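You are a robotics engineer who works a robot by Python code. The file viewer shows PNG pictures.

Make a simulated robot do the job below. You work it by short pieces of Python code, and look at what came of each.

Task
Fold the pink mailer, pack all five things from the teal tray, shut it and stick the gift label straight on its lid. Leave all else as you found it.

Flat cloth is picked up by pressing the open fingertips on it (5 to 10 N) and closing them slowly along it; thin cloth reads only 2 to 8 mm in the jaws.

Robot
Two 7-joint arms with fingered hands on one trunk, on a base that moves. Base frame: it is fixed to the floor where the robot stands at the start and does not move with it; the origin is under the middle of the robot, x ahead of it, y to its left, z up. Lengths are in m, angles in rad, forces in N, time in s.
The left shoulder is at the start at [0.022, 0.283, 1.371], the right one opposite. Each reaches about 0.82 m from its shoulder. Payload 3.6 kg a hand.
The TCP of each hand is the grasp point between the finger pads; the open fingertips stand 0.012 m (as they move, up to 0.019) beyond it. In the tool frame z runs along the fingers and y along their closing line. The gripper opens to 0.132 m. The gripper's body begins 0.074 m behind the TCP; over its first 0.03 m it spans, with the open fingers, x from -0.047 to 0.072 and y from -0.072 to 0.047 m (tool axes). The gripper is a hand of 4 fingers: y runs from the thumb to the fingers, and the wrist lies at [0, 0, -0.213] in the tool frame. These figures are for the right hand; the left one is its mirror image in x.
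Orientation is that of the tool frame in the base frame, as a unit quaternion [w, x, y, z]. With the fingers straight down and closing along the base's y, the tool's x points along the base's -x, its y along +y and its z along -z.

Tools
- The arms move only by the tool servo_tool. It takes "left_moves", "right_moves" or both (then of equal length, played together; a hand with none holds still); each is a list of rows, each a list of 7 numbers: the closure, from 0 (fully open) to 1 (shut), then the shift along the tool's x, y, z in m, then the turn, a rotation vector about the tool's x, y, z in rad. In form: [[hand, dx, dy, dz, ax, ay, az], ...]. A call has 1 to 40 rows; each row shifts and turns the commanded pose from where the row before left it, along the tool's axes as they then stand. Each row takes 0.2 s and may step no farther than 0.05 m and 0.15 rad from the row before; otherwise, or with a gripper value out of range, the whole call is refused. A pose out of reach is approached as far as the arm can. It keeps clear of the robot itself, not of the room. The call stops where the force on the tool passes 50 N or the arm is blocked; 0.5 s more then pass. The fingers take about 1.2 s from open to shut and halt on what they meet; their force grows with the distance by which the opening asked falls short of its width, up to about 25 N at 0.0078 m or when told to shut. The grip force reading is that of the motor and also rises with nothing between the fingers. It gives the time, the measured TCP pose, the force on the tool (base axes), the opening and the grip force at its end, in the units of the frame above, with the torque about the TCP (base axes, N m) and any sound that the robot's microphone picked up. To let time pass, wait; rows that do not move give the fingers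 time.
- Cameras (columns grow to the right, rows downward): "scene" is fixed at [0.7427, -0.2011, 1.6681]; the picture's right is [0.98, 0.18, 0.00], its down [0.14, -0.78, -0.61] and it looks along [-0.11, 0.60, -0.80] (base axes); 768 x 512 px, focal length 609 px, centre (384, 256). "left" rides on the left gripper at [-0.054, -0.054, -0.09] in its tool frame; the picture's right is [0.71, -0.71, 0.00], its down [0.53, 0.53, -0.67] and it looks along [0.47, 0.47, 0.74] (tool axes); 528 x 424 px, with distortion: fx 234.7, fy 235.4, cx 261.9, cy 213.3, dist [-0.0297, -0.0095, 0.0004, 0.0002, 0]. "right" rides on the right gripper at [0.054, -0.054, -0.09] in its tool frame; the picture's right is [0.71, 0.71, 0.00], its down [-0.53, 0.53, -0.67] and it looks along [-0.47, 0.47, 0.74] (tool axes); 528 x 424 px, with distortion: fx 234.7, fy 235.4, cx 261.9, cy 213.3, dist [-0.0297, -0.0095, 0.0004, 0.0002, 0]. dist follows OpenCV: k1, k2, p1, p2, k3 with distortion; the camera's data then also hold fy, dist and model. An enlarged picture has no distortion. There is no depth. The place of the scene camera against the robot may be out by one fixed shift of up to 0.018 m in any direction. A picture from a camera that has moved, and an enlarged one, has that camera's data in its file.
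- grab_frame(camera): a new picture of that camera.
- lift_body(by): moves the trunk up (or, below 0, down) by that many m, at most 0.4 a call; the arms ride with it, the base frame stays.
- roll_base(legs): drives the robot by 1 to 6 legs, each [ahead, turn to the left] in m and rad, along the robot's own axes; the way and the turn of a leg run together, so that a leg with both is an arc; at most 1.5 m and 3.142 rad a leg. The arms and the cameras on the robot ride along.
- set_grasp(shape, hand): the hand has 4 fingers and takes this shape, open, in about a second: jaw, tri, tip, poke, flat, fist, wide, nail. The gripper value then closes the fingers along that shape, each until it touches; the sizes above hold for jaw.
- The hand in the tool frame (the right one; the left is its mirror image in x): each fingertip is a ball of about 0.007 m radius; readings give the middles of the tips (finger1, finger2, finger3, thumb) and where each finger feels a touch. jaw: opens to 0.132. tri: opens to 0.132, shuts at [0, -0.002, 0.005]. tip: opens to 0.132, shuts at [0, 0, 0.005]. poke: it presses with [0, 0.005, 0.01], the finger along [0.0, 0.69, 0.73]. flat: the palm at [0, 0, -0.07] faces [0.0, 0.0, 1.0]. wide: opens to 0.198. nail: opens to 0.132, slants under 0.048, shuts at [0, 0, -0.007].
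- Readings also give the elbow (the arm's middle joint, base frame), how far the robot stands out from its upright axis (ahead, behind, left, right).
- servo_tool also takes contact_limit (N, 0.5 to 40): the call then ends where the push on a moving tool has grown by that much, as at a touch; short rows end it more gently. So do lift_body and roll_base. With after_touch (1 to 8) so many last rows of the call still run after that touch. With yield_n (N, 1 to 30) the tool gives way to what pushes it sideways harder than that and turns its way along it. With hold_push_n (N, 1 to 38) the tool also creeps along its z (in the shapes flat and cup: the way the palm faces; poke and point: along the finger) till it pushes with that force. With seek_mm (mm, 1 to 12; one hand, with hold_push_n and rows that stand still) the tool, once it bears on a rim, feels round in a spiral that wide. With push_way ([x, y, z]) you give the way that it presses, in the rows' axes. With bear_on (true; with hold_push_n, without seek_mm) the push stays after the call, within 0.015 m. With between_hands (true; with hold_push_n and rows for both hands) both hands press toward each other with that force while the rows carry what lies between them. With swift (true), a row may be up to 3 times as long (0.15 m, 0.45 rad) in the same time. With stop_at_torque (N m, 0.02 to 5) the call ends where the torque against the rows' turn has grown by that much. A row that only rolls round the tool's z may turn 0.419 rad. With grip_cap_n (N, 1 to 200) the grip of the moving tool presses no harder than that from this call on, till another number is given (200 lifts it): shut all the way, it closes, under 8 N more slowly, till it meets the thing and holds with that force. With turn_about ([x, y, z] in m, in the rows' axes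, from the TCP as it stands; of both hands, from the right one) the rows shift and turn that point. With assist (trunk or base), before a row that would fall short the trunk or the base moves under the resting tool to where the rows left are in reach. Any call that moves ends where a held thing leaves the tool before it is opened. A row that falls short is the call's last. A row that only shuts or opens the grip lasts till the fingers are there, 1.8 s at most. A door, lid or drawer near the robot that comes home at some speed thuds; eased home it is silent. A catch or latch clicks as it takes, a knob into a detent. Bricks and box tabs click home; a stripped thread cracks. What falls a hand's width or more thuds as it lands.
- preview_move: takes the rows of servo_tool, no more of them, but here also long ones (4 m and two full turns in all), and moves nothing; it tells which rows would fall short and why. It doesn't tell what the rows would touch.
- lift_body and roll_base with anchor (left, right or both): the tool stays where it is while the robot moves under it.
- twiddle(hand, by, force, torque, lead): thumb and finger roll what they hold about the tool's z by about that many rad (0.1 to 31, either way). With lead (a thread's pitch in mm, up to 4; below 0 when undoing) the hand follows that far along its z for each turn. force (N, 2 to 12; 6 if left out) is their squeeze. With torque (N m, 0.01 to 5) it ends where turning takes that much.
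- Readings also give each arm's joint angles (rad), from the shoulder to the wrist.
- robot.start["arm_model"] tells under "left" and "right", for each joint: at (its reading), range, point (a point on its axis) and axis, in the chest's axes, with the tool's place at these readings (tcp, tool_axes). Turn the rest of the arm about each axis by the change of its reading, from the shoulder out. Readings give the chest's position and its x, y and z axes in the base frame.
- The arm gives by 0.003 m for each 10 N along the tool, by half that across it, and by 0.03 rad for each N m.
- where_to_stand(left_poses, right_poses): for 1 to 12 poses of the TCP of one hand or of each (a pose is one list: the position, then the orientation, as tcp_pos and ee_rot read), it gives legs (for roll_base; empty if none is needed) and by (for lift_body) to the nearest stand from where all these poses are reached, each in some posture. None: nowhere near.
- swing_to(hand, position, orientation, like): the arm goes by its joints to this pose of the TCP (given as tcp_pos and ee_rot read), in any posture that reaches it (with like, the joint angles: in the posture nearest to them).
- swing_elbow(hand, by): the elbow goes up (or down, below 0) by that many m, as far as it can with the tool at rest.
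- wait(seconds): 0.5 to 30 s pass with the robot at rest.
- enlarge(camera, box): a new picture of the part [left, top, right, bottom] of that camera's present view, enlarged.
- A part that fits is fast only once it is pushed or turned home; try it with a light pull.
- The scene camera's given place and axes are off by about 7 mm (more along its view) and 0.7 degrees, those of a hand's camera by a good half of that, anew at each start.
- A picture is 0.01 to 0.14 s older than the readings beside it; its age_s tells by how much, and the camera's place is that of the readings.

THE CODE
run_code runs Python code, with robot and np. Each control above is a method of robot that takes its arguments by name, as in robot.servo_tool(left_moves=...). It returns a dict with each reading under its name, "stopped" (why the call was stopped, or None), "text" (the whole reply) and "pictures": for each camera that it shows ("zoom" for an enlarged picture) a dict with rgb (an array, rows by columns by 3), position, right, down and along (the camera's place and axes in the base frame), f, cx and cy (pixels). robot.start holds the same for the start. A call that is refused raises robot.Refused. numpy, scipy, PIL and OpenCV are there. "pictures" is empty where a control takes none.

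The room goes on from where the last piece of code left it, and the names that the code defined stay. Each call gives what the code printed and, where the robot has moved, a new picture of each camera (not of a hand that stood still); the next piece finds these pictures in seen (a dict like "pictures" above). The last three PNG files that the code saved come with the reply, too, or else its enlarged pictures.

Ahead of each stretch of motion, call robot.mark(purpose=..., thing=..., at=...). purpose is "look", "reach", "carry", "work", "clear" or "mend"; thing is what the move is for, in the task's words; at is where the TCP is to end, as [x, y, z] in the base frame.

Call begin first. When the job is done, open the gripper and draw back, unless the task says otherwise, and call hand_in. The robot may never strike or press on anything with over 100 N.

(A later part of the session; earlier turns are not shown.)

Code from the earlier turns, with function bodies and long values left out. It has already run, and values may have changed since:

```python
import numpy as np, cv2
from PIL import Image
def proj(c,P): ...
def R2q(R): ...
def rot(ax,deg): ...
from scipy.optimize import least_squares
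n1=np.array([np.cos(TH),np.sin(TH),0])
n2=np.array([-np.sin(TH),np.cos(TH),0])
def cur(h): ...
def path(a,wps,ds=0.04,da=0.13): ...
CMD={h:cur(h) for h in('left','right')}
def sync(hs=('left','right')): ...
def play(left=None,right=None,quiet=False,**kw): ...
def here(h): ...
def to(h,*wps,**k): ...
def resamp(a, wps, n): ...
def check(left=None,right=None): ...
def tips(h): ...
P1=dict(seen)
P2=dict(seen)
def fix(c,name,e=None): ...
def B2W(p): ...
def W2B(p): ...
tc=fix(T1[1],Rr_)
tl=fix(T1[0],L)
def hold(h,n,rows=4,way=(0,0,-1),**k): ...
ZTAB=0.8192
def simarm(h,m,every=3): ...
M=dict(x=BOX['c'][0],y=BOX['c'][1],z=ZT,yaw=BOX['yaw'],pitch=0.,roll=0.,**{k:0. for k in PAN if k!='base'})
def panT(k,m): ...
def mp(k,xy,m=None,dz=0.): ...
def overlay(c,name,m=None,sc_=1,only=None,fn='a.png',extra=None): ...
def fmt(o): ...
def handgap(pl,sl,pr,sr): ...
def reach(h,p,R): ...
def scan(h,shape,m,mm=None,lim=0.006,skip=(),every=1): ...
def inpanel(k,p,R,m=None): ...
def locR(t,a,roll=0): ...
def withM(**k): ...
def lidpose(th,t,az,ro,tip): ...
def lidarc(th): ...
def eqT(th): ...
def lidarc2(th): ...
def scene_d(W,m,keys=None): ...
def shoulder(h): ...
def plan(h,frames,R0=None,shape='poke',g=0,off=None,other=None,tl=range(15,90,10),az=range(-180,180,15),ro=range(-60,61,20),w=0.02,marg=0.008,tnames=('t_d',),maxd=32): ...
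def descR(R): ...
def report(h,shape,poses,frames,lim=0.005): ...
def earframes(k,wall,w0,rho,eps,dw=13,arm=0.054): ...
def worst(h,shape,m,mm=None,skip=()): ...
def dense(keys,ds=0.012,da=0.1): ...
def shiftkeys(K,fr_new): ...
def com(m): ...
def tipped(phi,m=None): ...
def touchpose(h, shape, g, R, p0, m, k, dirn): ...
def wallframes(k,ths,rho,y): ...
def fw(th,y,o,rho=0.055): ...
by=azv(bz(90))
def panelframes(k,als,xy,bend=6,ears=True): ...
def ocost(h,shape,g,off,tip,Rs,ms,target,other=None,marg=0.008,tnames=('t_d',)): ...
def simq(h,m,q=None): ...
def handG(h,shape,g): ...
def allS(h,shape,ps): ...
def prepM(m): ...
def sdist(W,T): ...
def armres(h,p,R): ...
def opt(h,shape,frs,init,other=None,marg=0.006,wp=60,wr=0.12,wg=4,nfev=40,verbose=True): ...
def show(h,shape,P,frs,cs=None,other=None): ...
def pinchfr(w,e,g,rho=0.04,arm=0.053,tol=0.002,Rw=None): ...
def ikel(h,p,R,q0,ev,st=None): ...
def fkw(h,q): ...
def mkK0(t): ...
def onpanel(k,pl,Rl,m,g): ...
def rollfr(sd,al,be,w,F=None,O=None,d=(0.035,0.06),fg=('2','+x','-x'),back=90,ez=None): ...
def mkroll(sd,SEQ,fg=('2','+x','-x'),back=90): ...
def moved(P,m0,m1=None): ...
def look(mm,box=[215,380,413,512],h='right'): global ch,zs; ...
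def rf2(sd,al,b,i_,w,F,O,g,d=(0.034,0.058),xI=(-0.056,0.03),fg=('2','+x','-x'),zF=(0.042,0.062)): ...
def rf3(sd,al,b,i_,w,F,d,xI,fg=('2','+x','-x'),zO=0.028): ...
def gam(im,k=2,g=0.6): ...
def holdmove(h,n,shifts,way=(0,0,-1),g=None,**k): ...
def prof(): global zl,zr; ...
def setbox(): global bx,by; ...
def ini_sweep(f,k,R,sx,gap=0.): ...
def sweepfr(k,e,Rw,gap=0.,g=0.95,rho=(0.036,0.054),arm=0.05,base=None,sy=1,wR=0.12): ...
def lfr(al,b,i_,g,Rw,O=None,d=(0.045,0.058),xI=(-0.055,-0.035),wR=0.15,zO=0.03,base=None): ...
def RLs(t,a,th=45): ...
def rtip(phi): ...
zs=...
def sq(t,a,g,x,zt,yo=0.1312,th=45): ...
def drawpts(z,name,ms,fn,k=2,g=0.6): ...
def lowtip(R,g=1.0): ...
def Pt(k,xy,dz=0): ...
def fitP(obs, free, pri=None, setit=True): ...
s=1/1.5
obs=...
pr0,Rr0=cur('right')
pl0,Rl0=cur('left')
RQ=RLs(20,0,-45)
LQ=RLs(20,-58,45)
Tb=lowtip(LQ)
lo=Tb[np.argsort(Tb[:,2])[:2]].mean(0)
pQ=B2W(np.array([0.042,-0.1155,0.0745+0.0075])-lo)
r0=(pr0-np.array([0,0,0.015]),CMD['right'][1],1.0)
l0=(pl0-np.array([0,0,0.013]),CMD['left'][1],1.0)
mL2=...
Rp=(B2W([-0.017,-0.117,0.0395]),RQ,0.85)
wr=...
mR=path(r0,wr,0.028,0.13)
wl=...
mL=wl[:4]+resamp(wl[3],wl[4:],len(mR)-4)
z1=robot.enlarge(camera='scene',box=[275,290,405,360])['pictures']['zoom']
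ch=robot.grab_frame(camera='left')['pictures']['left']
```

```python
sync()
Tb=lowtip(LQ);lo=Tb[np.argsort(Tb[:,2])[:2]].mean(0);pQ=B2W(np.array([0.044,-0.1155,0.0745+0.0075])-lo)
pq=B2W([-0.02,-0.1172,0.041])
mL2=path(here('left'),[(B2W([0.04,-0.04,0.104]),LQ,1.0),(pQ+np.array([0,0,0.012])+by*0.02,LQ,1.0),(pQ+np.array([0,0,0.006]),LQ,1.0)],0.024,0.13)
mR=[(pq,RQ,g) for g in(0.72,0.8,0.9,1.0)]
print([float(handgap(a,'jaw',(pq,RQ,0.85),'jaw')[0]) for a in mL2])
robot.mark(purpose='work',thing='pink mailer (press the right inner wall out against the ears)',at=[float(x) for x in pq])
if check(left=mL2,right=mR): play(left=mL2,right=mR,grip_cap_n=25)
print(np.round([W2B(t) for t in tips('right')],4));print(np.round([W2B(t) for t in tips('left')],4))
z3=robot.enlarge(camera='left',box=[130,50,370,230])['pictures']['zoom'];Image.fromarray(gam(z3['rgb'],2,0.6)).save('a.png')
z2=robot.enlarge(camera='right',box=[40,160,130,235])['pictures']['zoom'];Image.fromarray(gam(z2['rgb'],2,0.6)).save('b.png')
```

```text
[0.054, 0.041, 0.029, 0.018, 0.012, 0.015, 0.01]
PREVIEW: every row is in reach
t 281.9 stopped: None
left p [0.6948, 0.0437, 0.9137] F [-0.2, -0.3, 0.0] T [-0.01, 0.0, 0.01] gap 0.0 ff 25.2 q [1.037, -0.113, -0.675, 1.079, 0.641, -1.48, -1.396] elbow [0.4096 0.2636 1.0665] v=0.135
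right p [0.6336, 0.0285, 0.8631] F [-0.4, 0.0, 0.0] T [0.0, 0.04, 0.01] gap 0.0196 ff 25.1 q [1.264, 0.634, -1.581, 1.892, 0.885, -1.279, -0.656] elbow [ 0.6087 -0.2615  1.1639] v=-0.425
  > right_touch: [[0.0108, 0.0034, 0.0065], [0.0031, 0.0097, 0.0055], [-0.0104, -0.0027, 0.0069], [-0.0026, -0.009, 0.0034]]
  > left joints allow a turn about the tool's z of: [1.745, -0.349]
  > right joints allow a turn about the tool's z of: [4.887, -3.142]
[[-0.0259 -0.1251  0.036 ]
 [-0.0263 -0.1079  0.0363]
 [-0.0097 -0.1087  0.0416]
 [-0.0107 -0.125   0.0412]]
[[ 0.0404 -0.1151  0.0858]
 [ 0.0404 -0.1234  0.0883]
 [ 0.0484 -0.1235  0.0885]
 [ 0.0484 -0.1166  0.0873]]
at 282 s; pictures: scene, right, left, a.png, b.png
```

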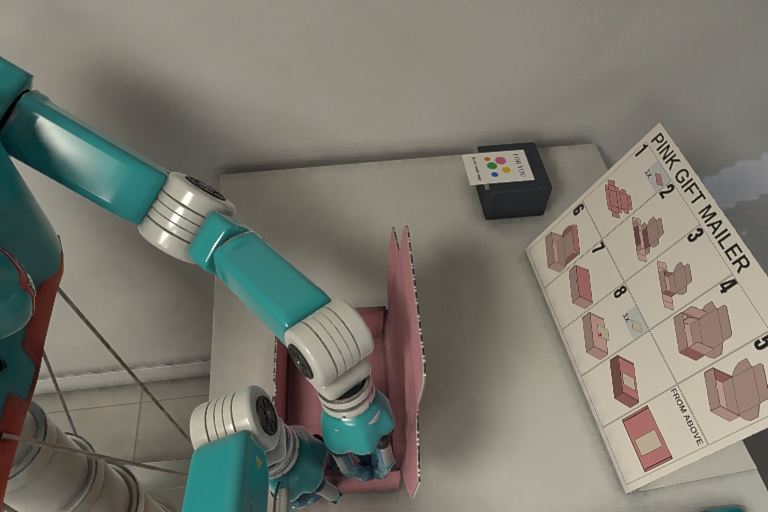

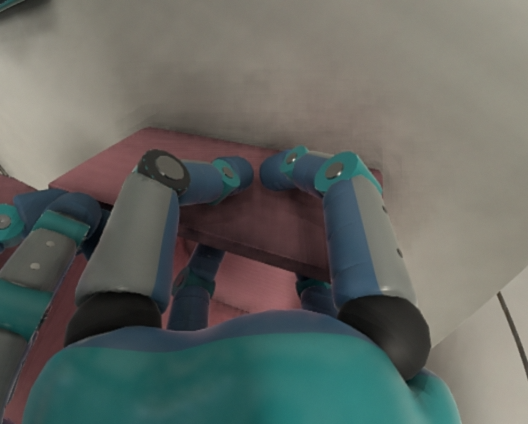

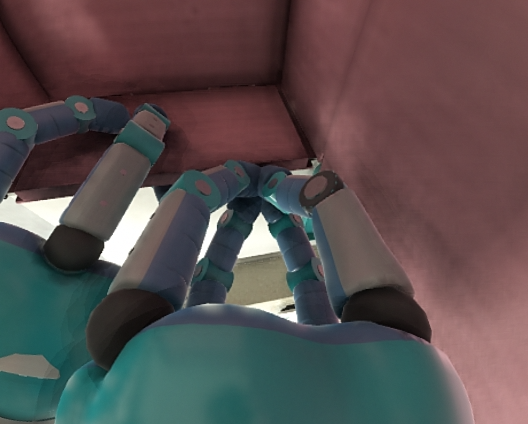

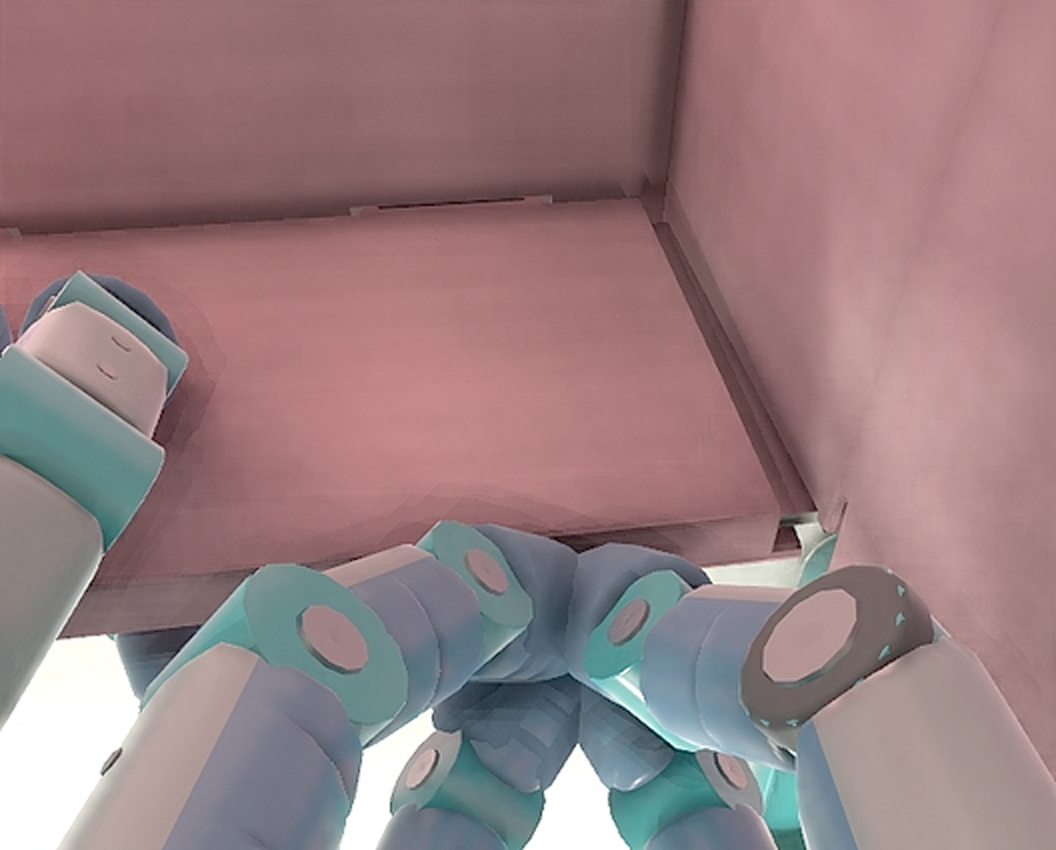

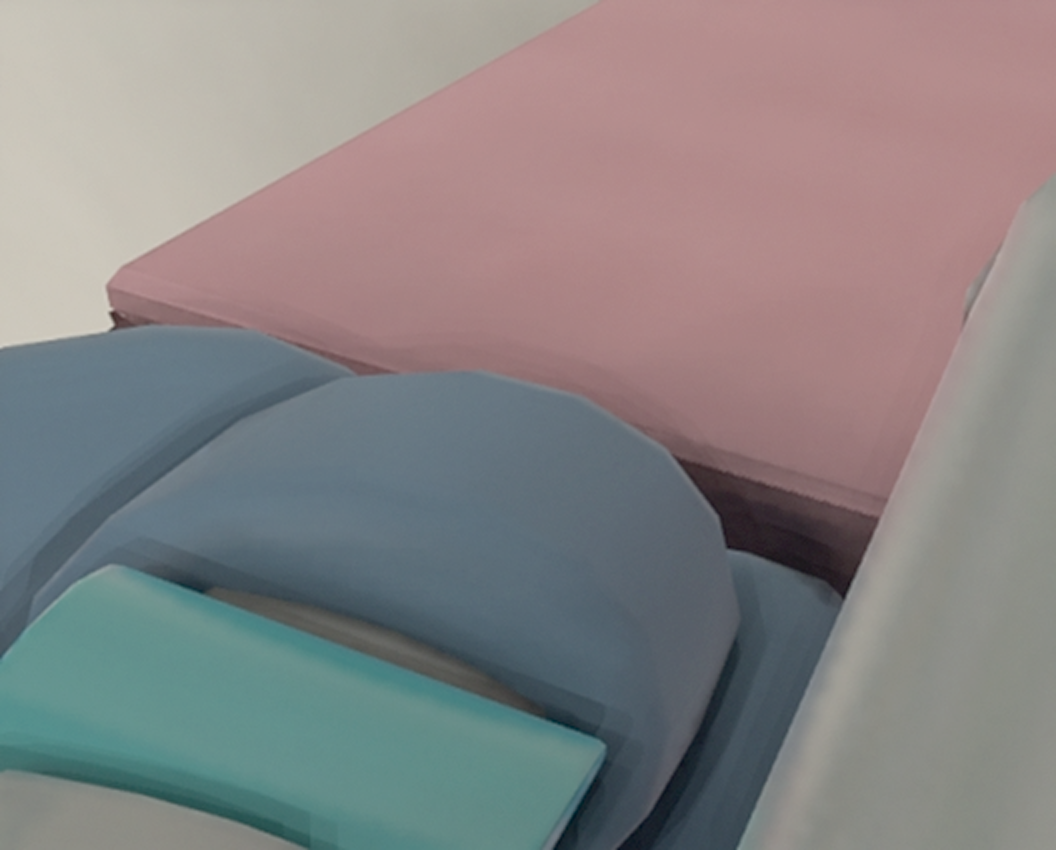

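```python
robot.mark(purpose='work',thing='pink mailer (press the right wall down so its tabs click)',at=[float(x) for x in pQ-[0,0,0.002]])
hold('right',32,rows=5)
p1=CMD['left'][0]
r=play(left=to('left',(p1-np.array([0,0,0.010])+by*0.001,LQ,1.0),ds=0.003),contact_limit=2.5)
print(np.round([W2B(t) for t in tips('left')],4))
if r['stopped']:
    r=holdmove('left',36,[by*0.002]*4+[np.zeros(3)]*4)
    print(np.round([W2B(t) for t in tips('right')],4));print(np.round([W2B(t) for t in tips('left')],4))
z3=robot.enlarge(camera='left',box=[170,50,330,180])['pictures']['zoom'];Image.fromarray(gam(z3['rgb'],2,0.6)).save('a.png')
```

```text
t 283.2 stopped: None
right p [0.6316, 0.0288, 0.8608] F [-2.3, -6.4, 31.6] T [-0.08, 0.07, 0.06] gap 0.0204 ff 25.0 q [1.253, 0.628, -1.585, 1.883, 0.862, -1.274, -0.654] elbow [ 0.6099 -0.256   1.1608] v=-0.420
  > right_touch: [[0.0098, 0.0034, 0.0082], [0.0027, 0.0101, 0.0067], [-0.0102, -0.003, 0.0062], [-0.0025, -0.0094, 0.0033]]
  > right joints allow a turn about the tool's z of: [4.887, -3.142]
t 284.5 stopped: stopped in row 4 (left hand): the force on the tool changed by as much as was asked; the commanded pose now lies on the row's line, as far along as the tool got
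left p [0.6933, 0.0428, 0.9091] F [0.5, 0.2, 2.9] T [0.02, -0.03, -0.02] gap 0.0 ff 25.7 q [1.028, -0.117, -0.681, 1.07, 0.635, -1.464, -1.4] elbow [0.4125 0.2602 1.0677] v=0.131
right p [0.6316, 0.0288, 0.8608] F [-1.1, -7.6, 32.4] T [-0.09, 0.11, 0.07] gap 0.0204 ff 24.9 q [1.253, 0.628, -1.585, 1.881, 0.862, -1.274, -0.654] elbow [ 0.6099 -0.256   1.1608] v=-0.420
  > right_touch: [[0.0096, 0.0031, 0.0084], [0.0026, 0.0103, 0.0068], [-0.0101, -0.0027, 0.0058], [-0.0022, -0.0085, 0.0034]]
  > left joints allow a turn about the tool's z of: [1.745, -0.349]
  > stopped in row 4 (left hand): the force on the tool changed by as much as was asked; the commanded pose now lies on the row's line, as far along as the tool got
[[ 0.0387 -0.1156  0.0812]
 [ 0.0388 -0.1239  0.0837]
 [ 0.0468 -0.124   0.084 ]
 [ 0.0468 -0.1171  0.0827]]
t 286.6 stopped: None
left p [0.6926, 0.0475, 0.9084] F [-0.1, -1.7, 34.0] T [0.08, -0.09, -0.02] gap 0.0 ff 25.4 q [1.004, -0.099, -0.688, 1.103, 0.63, -1.447, -1.407] elbow [0.4075 0.268  1.0603] v=0.140
right p [0.6317, 0.0316, 0.8607] F [0.6, -1.9, 30.4] T [-0.01, 0.07, 0.06] gap 0.0202 ff 24.6 q [1.25, 0.621, -1.585, 1.874, 0.855, -1.269, -0.654] elbow [ 0.6105 -0.2569  1.1578] v=-0.421
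  > right_touch: [[0.01, 0.0041, 0.0078], [0.0034, 0.0103, 0.0063], [-0.0097, -0.0032, 0.0057], [-0.0017, -0.0087, 0.0031]]
  > left joints allow a turn about the tool's z of: [1.745, -0.349]
[[-0.0278 -0.1223  0.0342]
 [-0.0273 -0.1044  0.0338]
 [-0.011  -0.1052  0.0396]
 [-0.0117 -0.1215  0.039 ]]
[[ 0.0395 -0.1122  0.0813]
 [ 0.0394 -0.1192  0.083 ]
 [ 0.0475 -0.1204  0.0834]
 [ 0.0459 -0.1129  0.0823]]
at 287 s; pictures: scene, right, left, a.png
```

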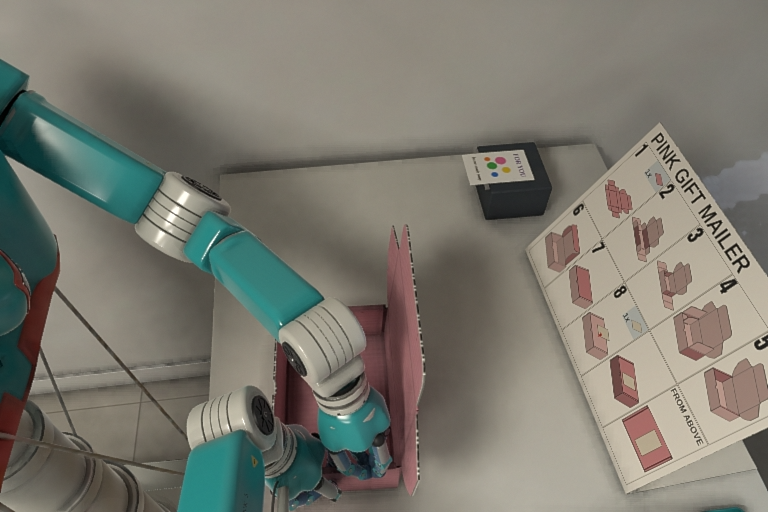

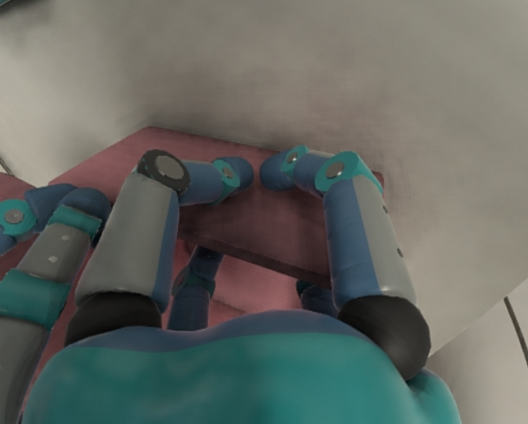

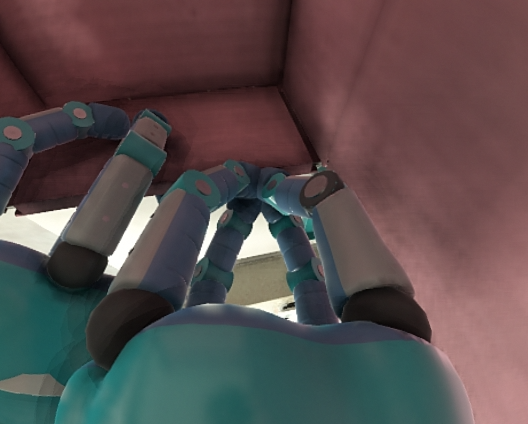

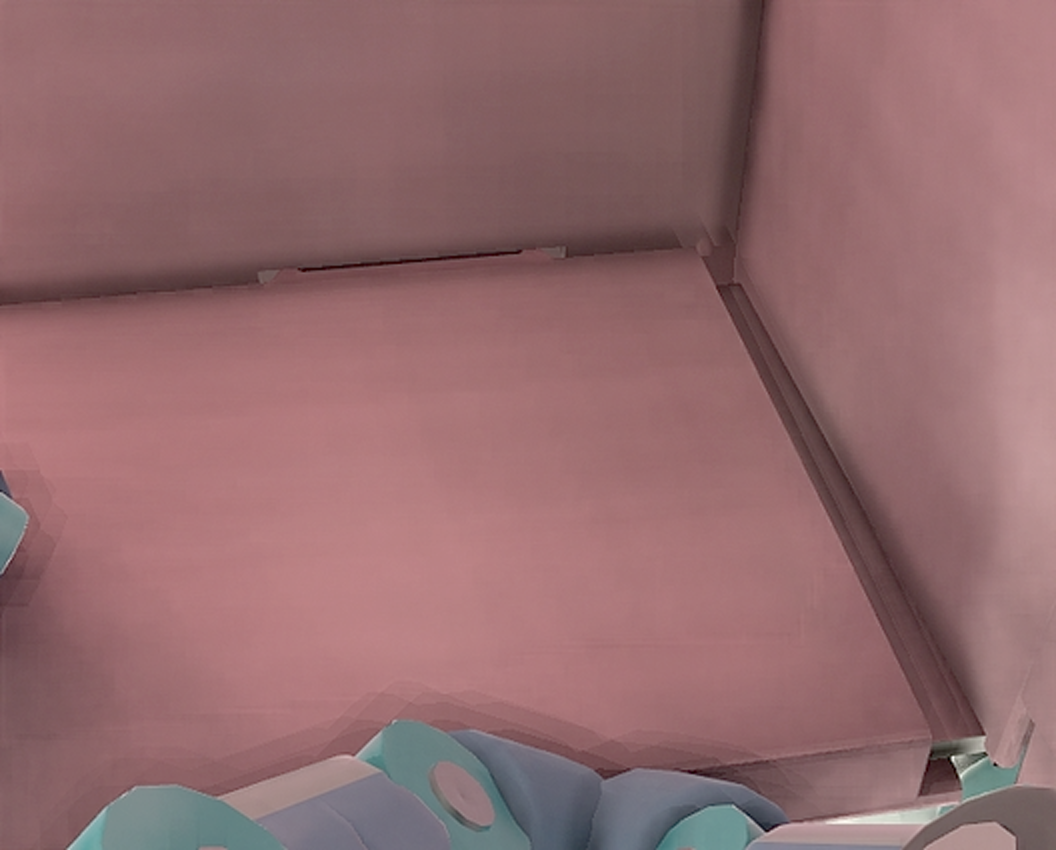

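```python
cands=[]
def consider(n,c):
    if isinstance(c,dict) and 'rgb' in c and 'position' in c:
        P=np.array([n1*u+n2*v+np.array([0,0,0.84]) for u in(0.8,0.9,1.0,1.1) for v in(-0.28,-0.38)])
        Q=P-np.array(c['position']);ok=(Q@np.array(c['along']))>0.55*np.linalg.norm(Q,axis=1);uv=proj(c,P);h,w=c['rgb'].shape[:2]
        ins=ok&(uv[:,0]>0)&(uv[:,0]<w)&(uv[:,1]>0)&(uv[:,1]<h)
        if ins.sum()>=2: cands.append((n,c,int(ins.sum())))
for n,v in list(globals().items()):
    if isinstance(v,dict):
        consider(n,v)
        for k,vv in v.items():
            if isinstance(vv,dict):
                consider(n+'.'+str(k),vv)
                if k=='pictures':
                    for k2,v2 in vv.items(): consider(n+'.pictures.'+k2,v2)
for k,c in robot.start['pictures'].items(): consider('start.'+k,c)
for n,c,k in cands: print(n,k,np.round(c['position'],3),np.round(c['along'],2),round(c['f']))
ims=[cv2.putText(cv2.resize(c['rgb'],(528,424)).copy(),n,(5,20),0,0.7,(255,255,0),2) for n,c,k in cands[:9]]
while len(ims)%3: ims.append(np.zeros((424,528,3),np.uint8))
Image.fromarray(np.vstack([np.hstack(ims[i:i+3]) for i in range(0,len(ims),3)])).save('a.png')
```

```text
seen.left 7 [0.652 0.138 0.968] [ 0.34 -0.8  -0.49] 235
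S0.right 8 [ 0.363 -0.021  1.214] [ 0.47  0.47 -0.75] 235
c 8 [0.496 0.056 0.995] [ 0.62  0.35 -0.7 ] 235
a2 6 [ 0.356 -0.038  0.867] [ 0.67  0.71 -0.21] 433
ST.pictures.right 8 [ 0.363 -0.021  1.214] [ 0.47  0.47 -0.75] 235
P1.right 8 [ 0.417 -0.171  1.202] [ 0.76  0.07 -0.65] 235
P1.left 8 [0.361 0.034 1.126] [ 0.6   0.52 -0.61] 235
P2.right 8 [ 0.637 -0.038  1.052] [ 0.71  0.28 -0.65] 235
zr3 3 [ 0.636 -0.04   1.052] [ 0.71  0.28 -0.65] 580
tc 8 [ 0.421 -0.17   1.203] [ 0.76  0.07 -0.65] 904
tl 8 [0.359 0.037 1.128] [ 0.6   0.52 -0.61] 652
gl 8 [0.354 0.049 0.874] [ 0.97 -0.1  -0.2 ] 235
CLT 8 [-0.052 -0.052 -0.096] [0.47 0.47 0.75] 235
gr 7 [ 0.645 -0.071  0.945] [ 0.68  0.71 -0.19] 235
cl 8 [0.448 0.485 0.904] [ 0.6  -0.72 -0.35] 235
cr 7 [0.512 0.006 0.926] [ 0.62  0.48 -0.62] 235
ch 8 [0.6   0.256 0.984] [ 0.38 -0.8  -0.47] 235
rr.pictures.left 7 [0.631 0.174 0.974] [ 0.34 -0.8  -0.5 ] 235
start.right 8 [ 0.363 -0.021  1.214] [ 0.47  0.47 -0.75] 235
at 287 s; pictures: a.png
```

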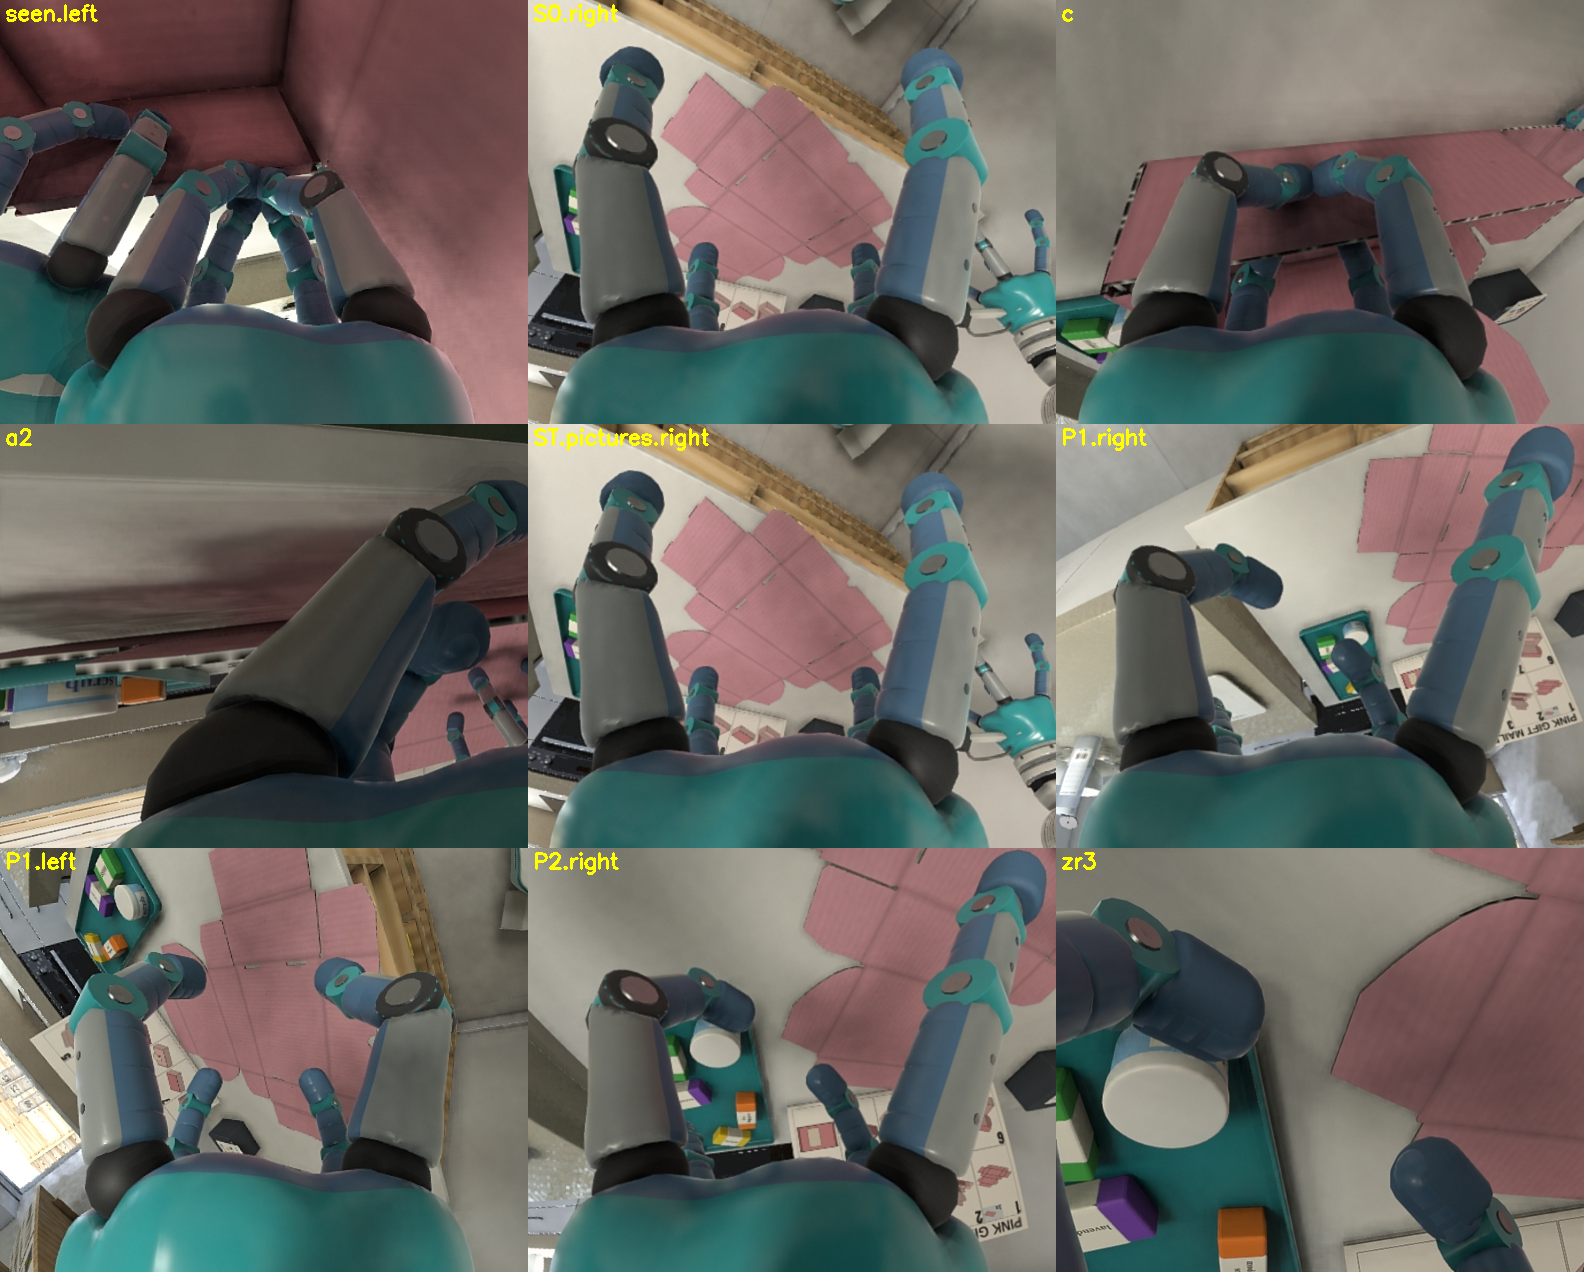

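```python
def grid(im,k,step=50,off=(0,0)):
    im=cv2.resize(im,None,fx=k,fy=k,interpolation=cv2.INTER_CUBIC);return im
Image.fromarray(grid(tl['rgb'],2)).save('a.png');Image.fromarray(grid(tc['rgb'],2)).save('b.png')
Image.fromarray(grid(P2['right']['rgb'][130:330,100:300],5)).save('c.png')
print(tl['rgb'].shape,tc['rgb'].shape)
```

```text
(425, 528, 3) (425, 528, 3)
at 287 s; pictures: a.png, b.png, c.png
```

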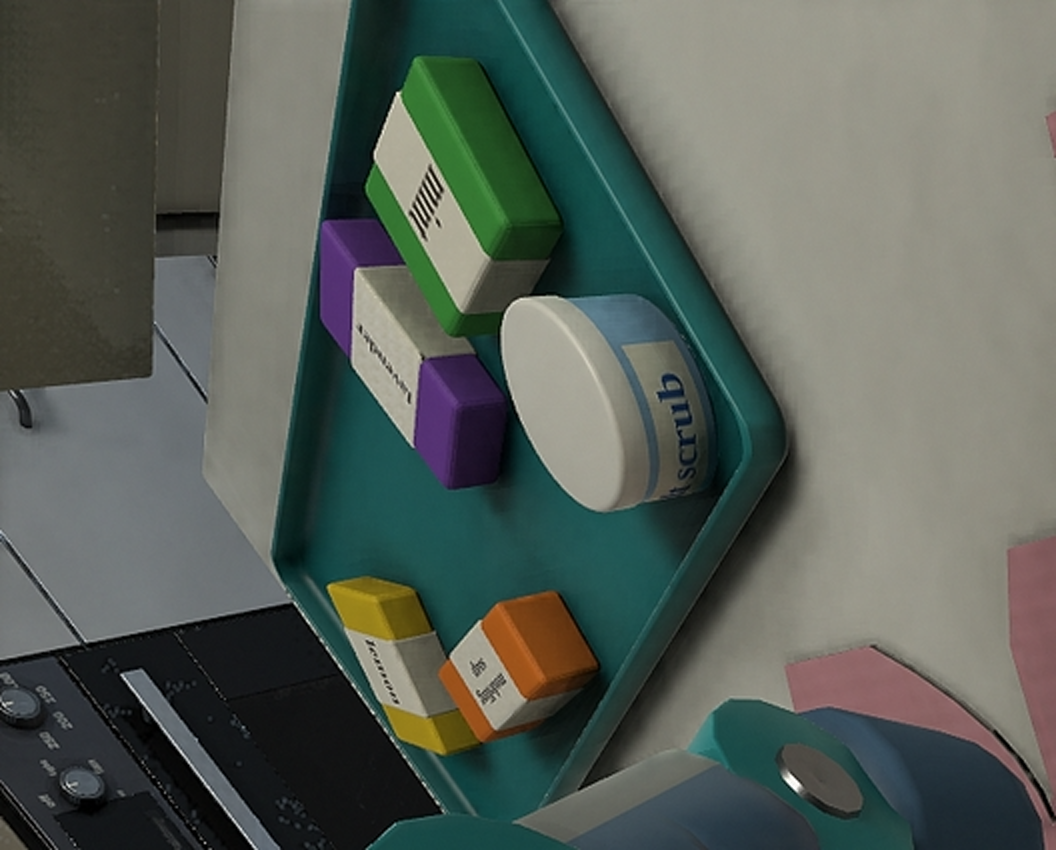

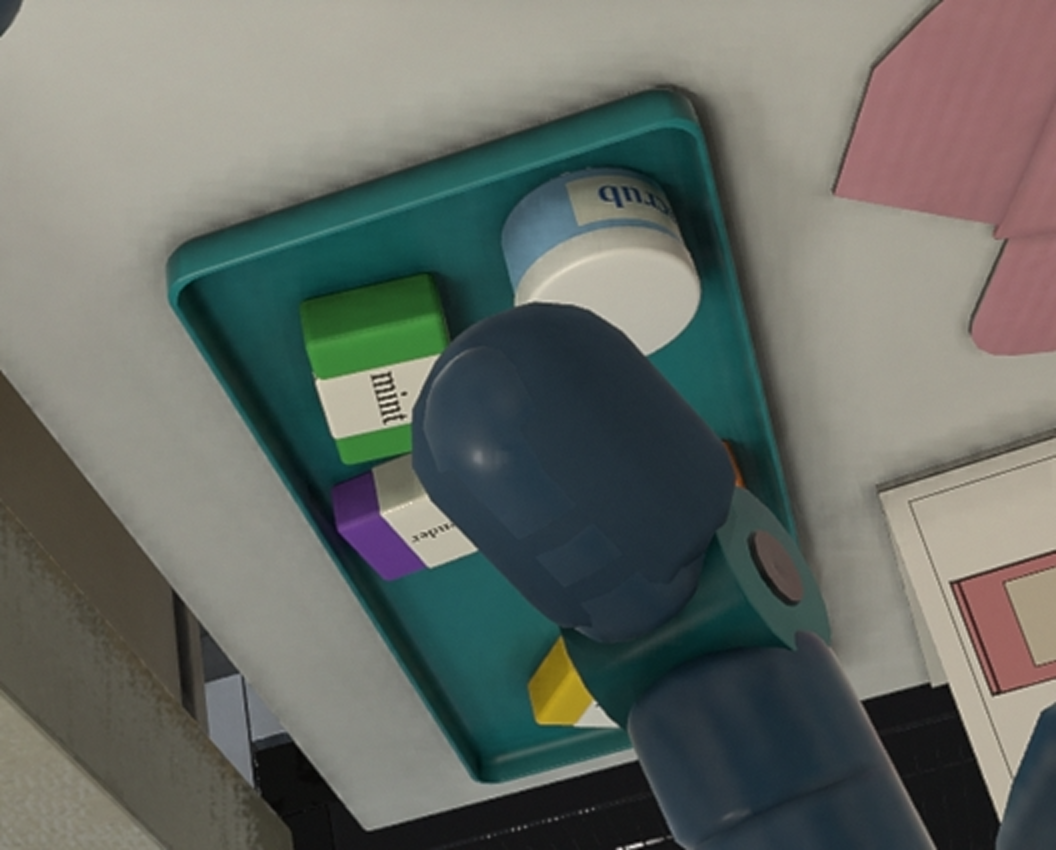

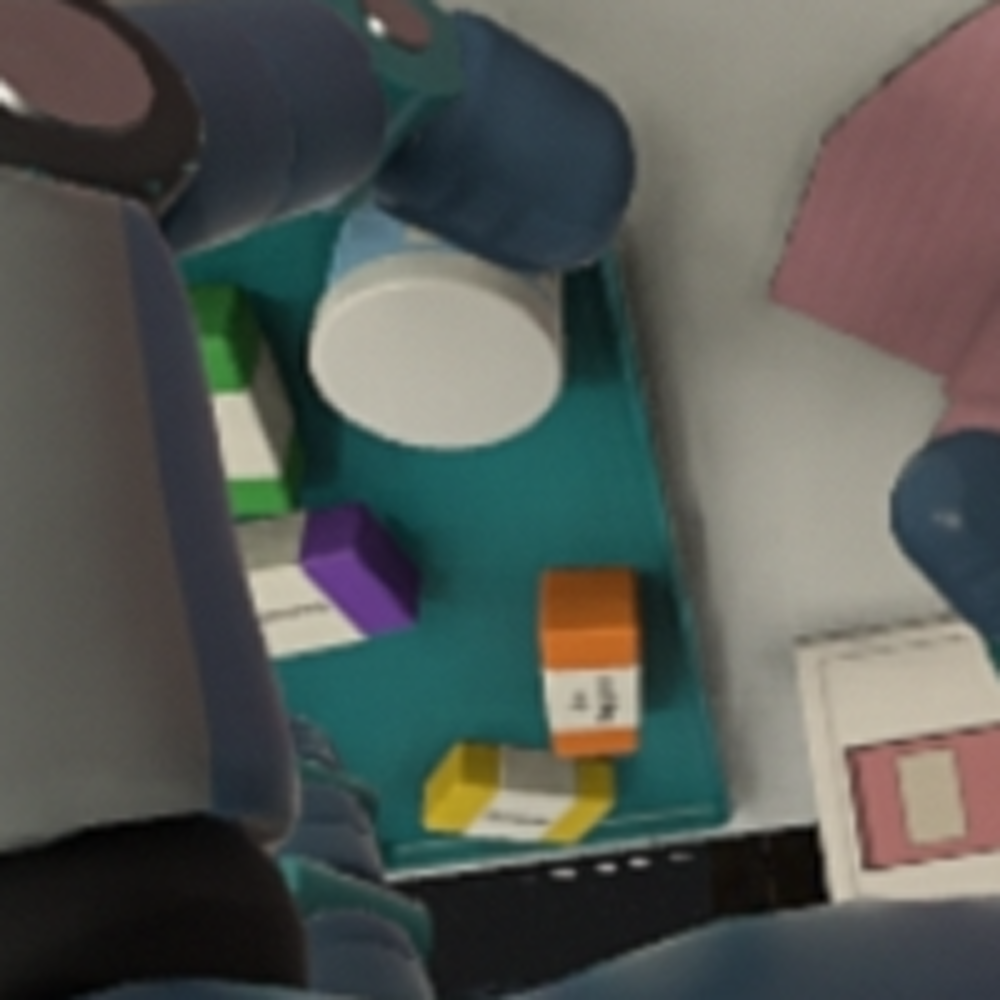

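```python
ZF=ZTAB+0.003
def corner(o,s): return np.array([o[0],o[1],ZF])+rot('z',o[2])@np.array([s[0]*o[3]/2,s[1]*o[4]/2,s[2]*o[5]])
def fitbox(obs,x0,w=0.05):
    x0=np.array(x0,float);sc=np.array([.01,.01,10,.01,.01,.01])
    def rs(x):
        o=[]
        for c,nm,u,v,s in obs:
            cc=fix(c,nm);P=corner(x,s);o+=list((proj(cc,P)[0]-[u,v])/cc['f']*np.linalg.norm(P-cc['position'])*1000)
        return np.r_[o,(x-x0)/sc*w]
    so=least_squares(rs,x0,x_scale=sc,loss='soft_l1',f_scale=2);x=so.x
    print(np.round(x,4),'u%.3f v%.3f rel yaw %.0f'%(x[:2]@n1[:2],x[:2]@n2[:2],x[2]-16.7),np.round(so.fun[:2*len(obs)],1));return x
A=lambda u,v,s:(tl,'left',u/2,v/2,s);B=lambda u,v,s:(tc,'right',u/2,v/2,s);C=lambda u,v,s:(P2['right'],'right',100+u/5-0.4,130+v/5-0.4,s)
uv0=lambda u,v:list((n1*u+n2*v)[:2])
OB={}
OB['mint']=fitbox([A(412,58,(-1,-1,1)),A(363,190,(1,-1,1)),A(452,338,(1,1,1)),A(497,258,(-1,1,1)),A(474,56,(-1,-1,0)),A(565,225,(-1,1,0)),B(306,350,(-1,-1,1)),B(445,320,(-1,1,1)),B(342,466,(1,-1,1)),B(300,302,(-1,-1,0)),B(438,272,(-1,1,0)),C(260,517,(1,1,1)),C(240,283,(-1,1,0))],uv0(0.82,-0.38)+[25,0.07,0.05,0.025])
OB['lav']=fitbox([A(322,219,(-1,-1,1)),A(320,310,(1,-1,1)),A(450,492,(1,1,1)),A(458,403,(-1,1,1)),A(507,397,(-1,1,0)),A(500,484,(1,1,0)),B(335,525,(-1,-1,1)),B(388,582,(1,-1,1)),B(332,486,(-1,-1,0)),C(300,555,(-1,1,1)),C(365,638,(1,1,1)),C(358,502,(-1,1,0)),C(420,590,(1,1,0))][:12],uv0(0.9,-0.37)+[25,0.04,0.08,0.025])
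OB['orange']=fitbox([A(503,600,(-1,-1,1)),A(438,670,(1,-1,1)),A(480,745,(1,1,1)),A(540,698,(-1,1,1)),A(558,590,(-1,-1,0)),A(600,665,(-1,1,0)),C(540,632,(-1,-1,1)),C(638,627,(-1,1,1)),C(553,758,(1,-1,1)),C(640,752,(1,1,1)),C(542,572,(-1,-1,0)),C(636,568,(-1,1,0))],uv0(0.98,-0.28)+[25,0.06,0.035,0.025])
OB['lemon']=fitbox([A(328,585,(1,-1,1)),A(378,597,(-1,-1,1)),A(443,756,(-1,1,1)),A(410,738,(1,1,1)),C(462,785,(-1,-1,1)),C(425,830,(1,-1,1)),C(575,843,(1,1,1)),C(615,800,(-1,1,1)),C(460,743,(-1,-1,0)),B(535,722,(1,-1,1)),B(528,686,(1,-1,0))],uv0(1.08,-0.31)+[0,0.04,0.07,0.025])
def drawobj(c,nm,k,fn,crop=None):
    cc=fix(c,nm);im=cv2.resize(c['rgb'],None,fx=k,fy=k,interpolation=cv2.INTER_CUBIC)
    for n,o in OB.items():
        if n=='jar':
            for h in(0,o[3]):
                P=np.array([[o[0]+o[2]*np.cos(a),o[1]+o[2]*np.sin(a),ZF+h] for a in np.linspace(0,2*np.pi,40)]);uv=((proj(cc,P)+0.5)*k).astype(int)
                for a,b in zip(uv[:-1:2],uv[1::2]): cv2.line(im,tuple(map(int,a)),tuple(map(int,b)),(255,0,0),1)
            continue
        S=[(-1,-1),(1,-1),(1,1),(-1,1)]
        E=[(S[i]+(z,),S[(i+1)%4]+(z,)) for i in range(4) for z in(0,1)]+[(s+(0,),s+(1,)) for s in S]
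        for a,b in E:
            P=np.array([corner(o,a),corner(o,b)])
            if ((P-cc['position'])@cc['along']<0.03).any(): continue
            uv=((proj(cc,P)+0.5)*k).astype(int);cv2.line(im,tuple(map(int,uv[0])),tuple(map(int,uv[1])),(255,0,0),1)
    if crop: im=im[crop[1]*k:crop[3]*k,crop[0]*k:crop[2]*k]
    Image.fromarray(im).save(fn)
OB['jar']=np.array([0.834,-0.043,0.03,0.043])
drawobj(tl,'left',2,'a.png');drawobj(tc,'right',2,'b.png');drawobj(P2['right'],'right',5,'c.png',(100,130,300,330))
```

```text
[ 0.9045 -0.1047 12.1096  0.0638  0.0443  0.0248] u0.836 v-0.360 rel yaw -5 [ -2.    0.7   1.5  -0.4  -0.3  -0.3   1.7 -13.4   7.    3.6   4.6   0.7  -6.2   1.8  -7.5   0.9  -4.8  -0.9  -7.5  -1.6  -9.7  -2.4  12.9   3.4
   3.    5. ]
[ 0.9906 -0.0832 26.6155  0.0448  0.0689  0.0218] u0.925 v-0.364 rel yaw 10 [ 1.  -0.1  2.3  6.  -0.9 -1.9 -0.5 -0.8  4.  -1.   1.3 -2.1 -7.3  1.8 -8.  -0.5 -9.3 -1.9 18.2  4.8 20.1  1.1  2.3  3.1]
[1.0329 0.0197 9.1388 0.0939 0.0318 0.0249] u0.995 v-0.278 rel yaw -8 [ -0.2  -1.5   0.9  -0.9   2.   -2.8   5.3 -10.    1.6  -2.7   3.1  -0.    1.4   3.9   0.8   3.9   2.1   3.5  -0.1   3.6   1.1   2.9   0.6   2.8]
[  1.1468   0.0045 -12.1774   0.0478   0.068    0.0193] u1.100 v-0.325 rel yaw -29 [ 2.7  0.6  0.5 -2.7  5.6 -4.7 -2.9 -0.7 -0.2  2.4  3.4  3.   3.3  1.7  1.8  1.7  1.9  1.6 -8.3 -1.5 -9.2 -2.7]
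at 287 s; pictures: a.png, b.png, c.png
```

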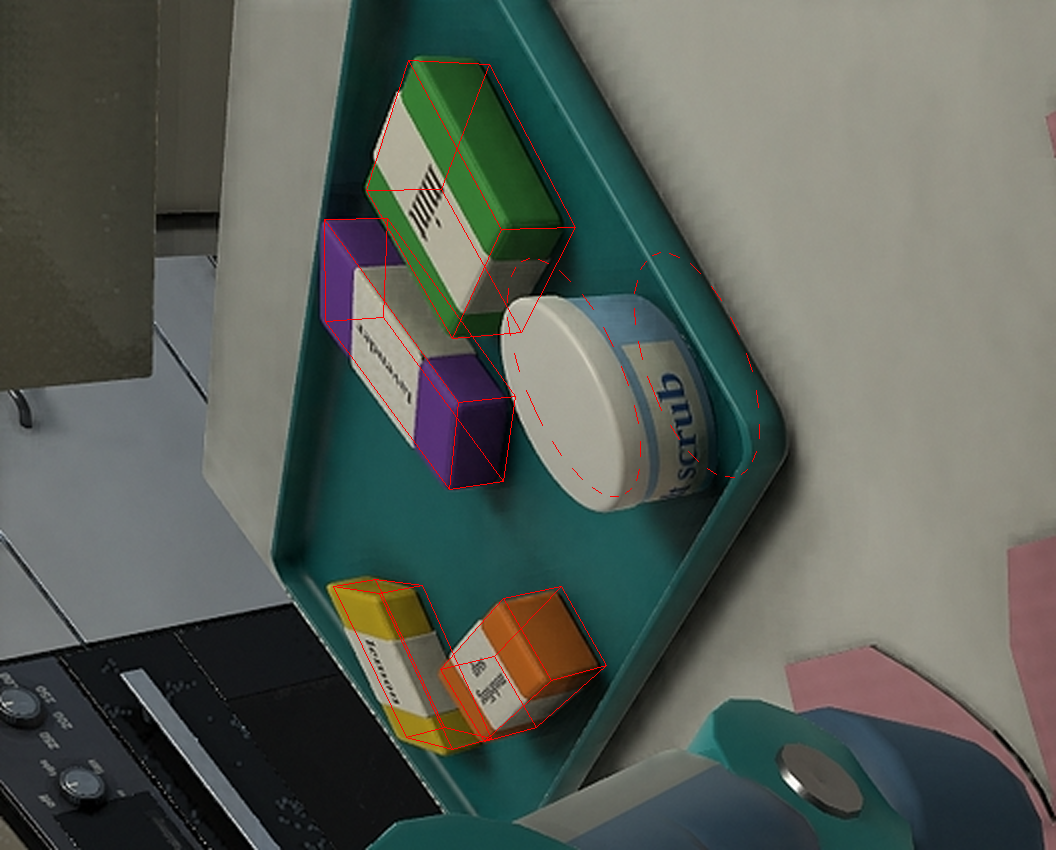

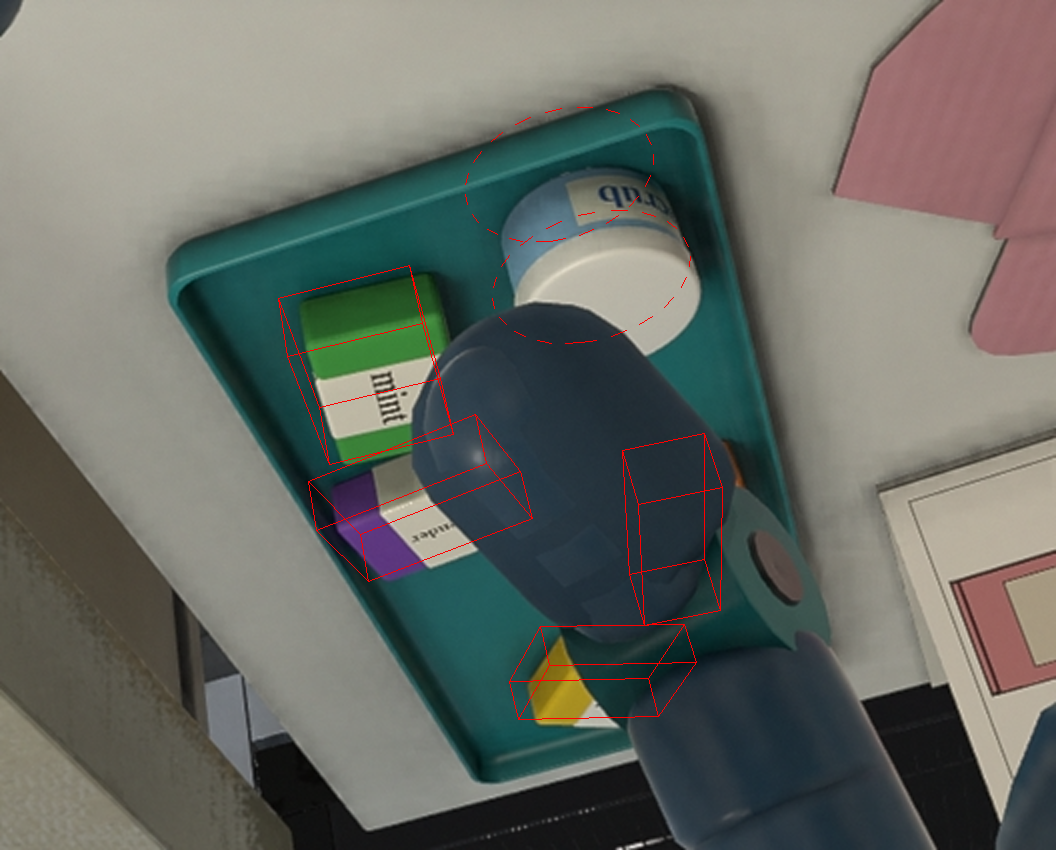

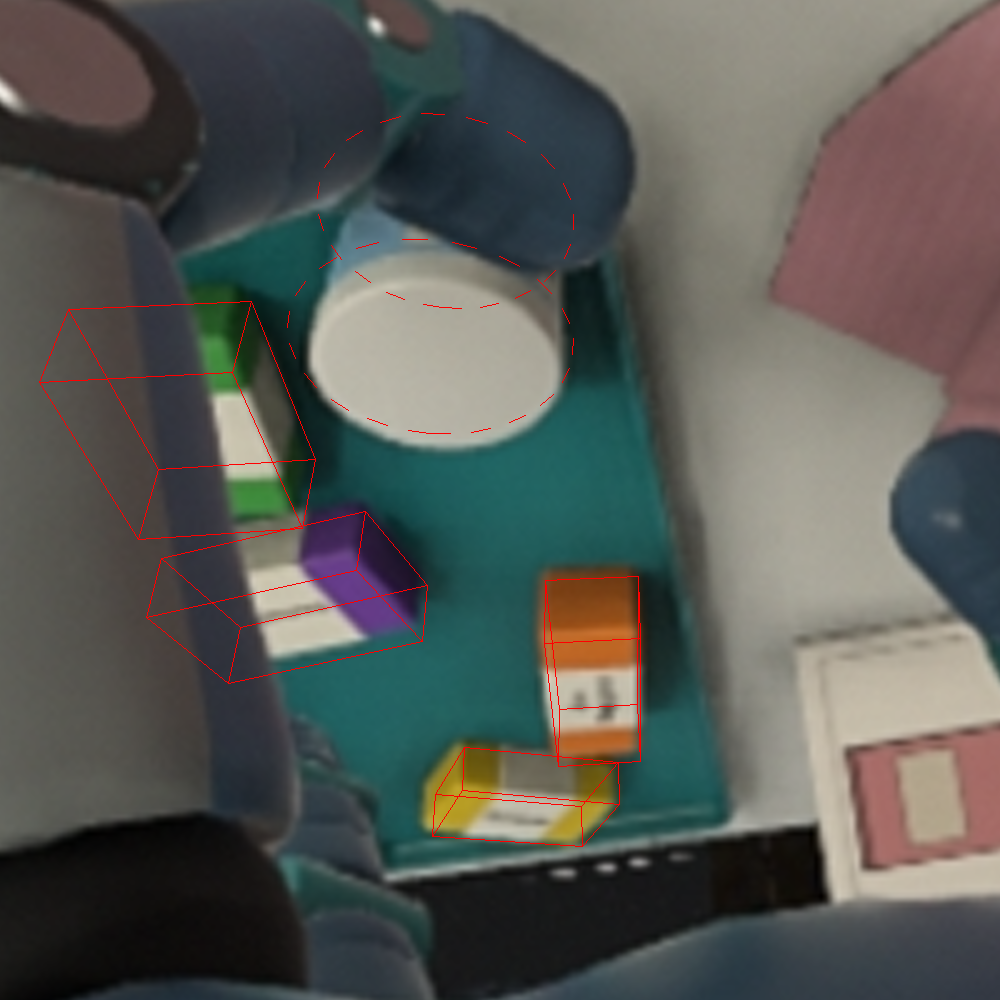

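```python
def UV(u,v,z): return n1*u+n2*v+np.array([0,0,z])
def pose7(p,R): return [float(x) for x in p]+[float(x) for x in R2q(R)]
for t in(0,25,45):
    Rr=RLs(t,0,-135)
    for nm,ps in(('lemon',[pose7(UV(1.10,-0.325,0.84),Rr)]),('lemon+box',[pose7(UV(1.10,-0.325,0.84),Rr),pose7(B2W([0,0,0.02]),RLs(0,0,-135))]),('orange+box',[pose7(UV(0.995,-0.278,0.84),Rr),pose7(B2W([0,0,0.02]),RLs(0,0,-135))])):
        try:
            r=robot.where_to_stand(right_poses=ps);print(t,nm,r['text'][:300].replace('\n',' | '))
        except Exception as e: print(t,nm,e)
Image.fromarray(cv2.resize(P1['right']['rgb'],None,fx=2.4,fy=2.4,interpolation=cv2.INTER_CUBIC)).save('a.png')
```

```text
0 lemon legs: None | by: None
0 lemon+box legs: None | by: None
0 orange+box legs: [[0.0, -1.571], [0.225, 0.0], [0.0, 3.142]] | by: -0.1
25 lemon legs: None | by: None
25 lemon+box legs: [[0.0, -1.571], [0.225, 0.0], [0.0, 3.142]] | by: -0.1
25 orange+box legs: [[0.0, -1.571], [0.15, 0.0], [0.0, 3.142]] | by: -0.1
45 lemon legs: [[0.0, -1.571], [0.3, 0.0], [0.0, 3.142]] | by: -0.2
45 lemon+box legs: [[0.0, -1.571], [0.225, 0.0], [0.0, 3.142]] | by: -0.2
45 orange+box legs: [[0.0, 0.785], [-0.1061, 0.0], [0.0, 0.262]] | by: -0.2
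at 287 s; pictures: scene, a.png
```

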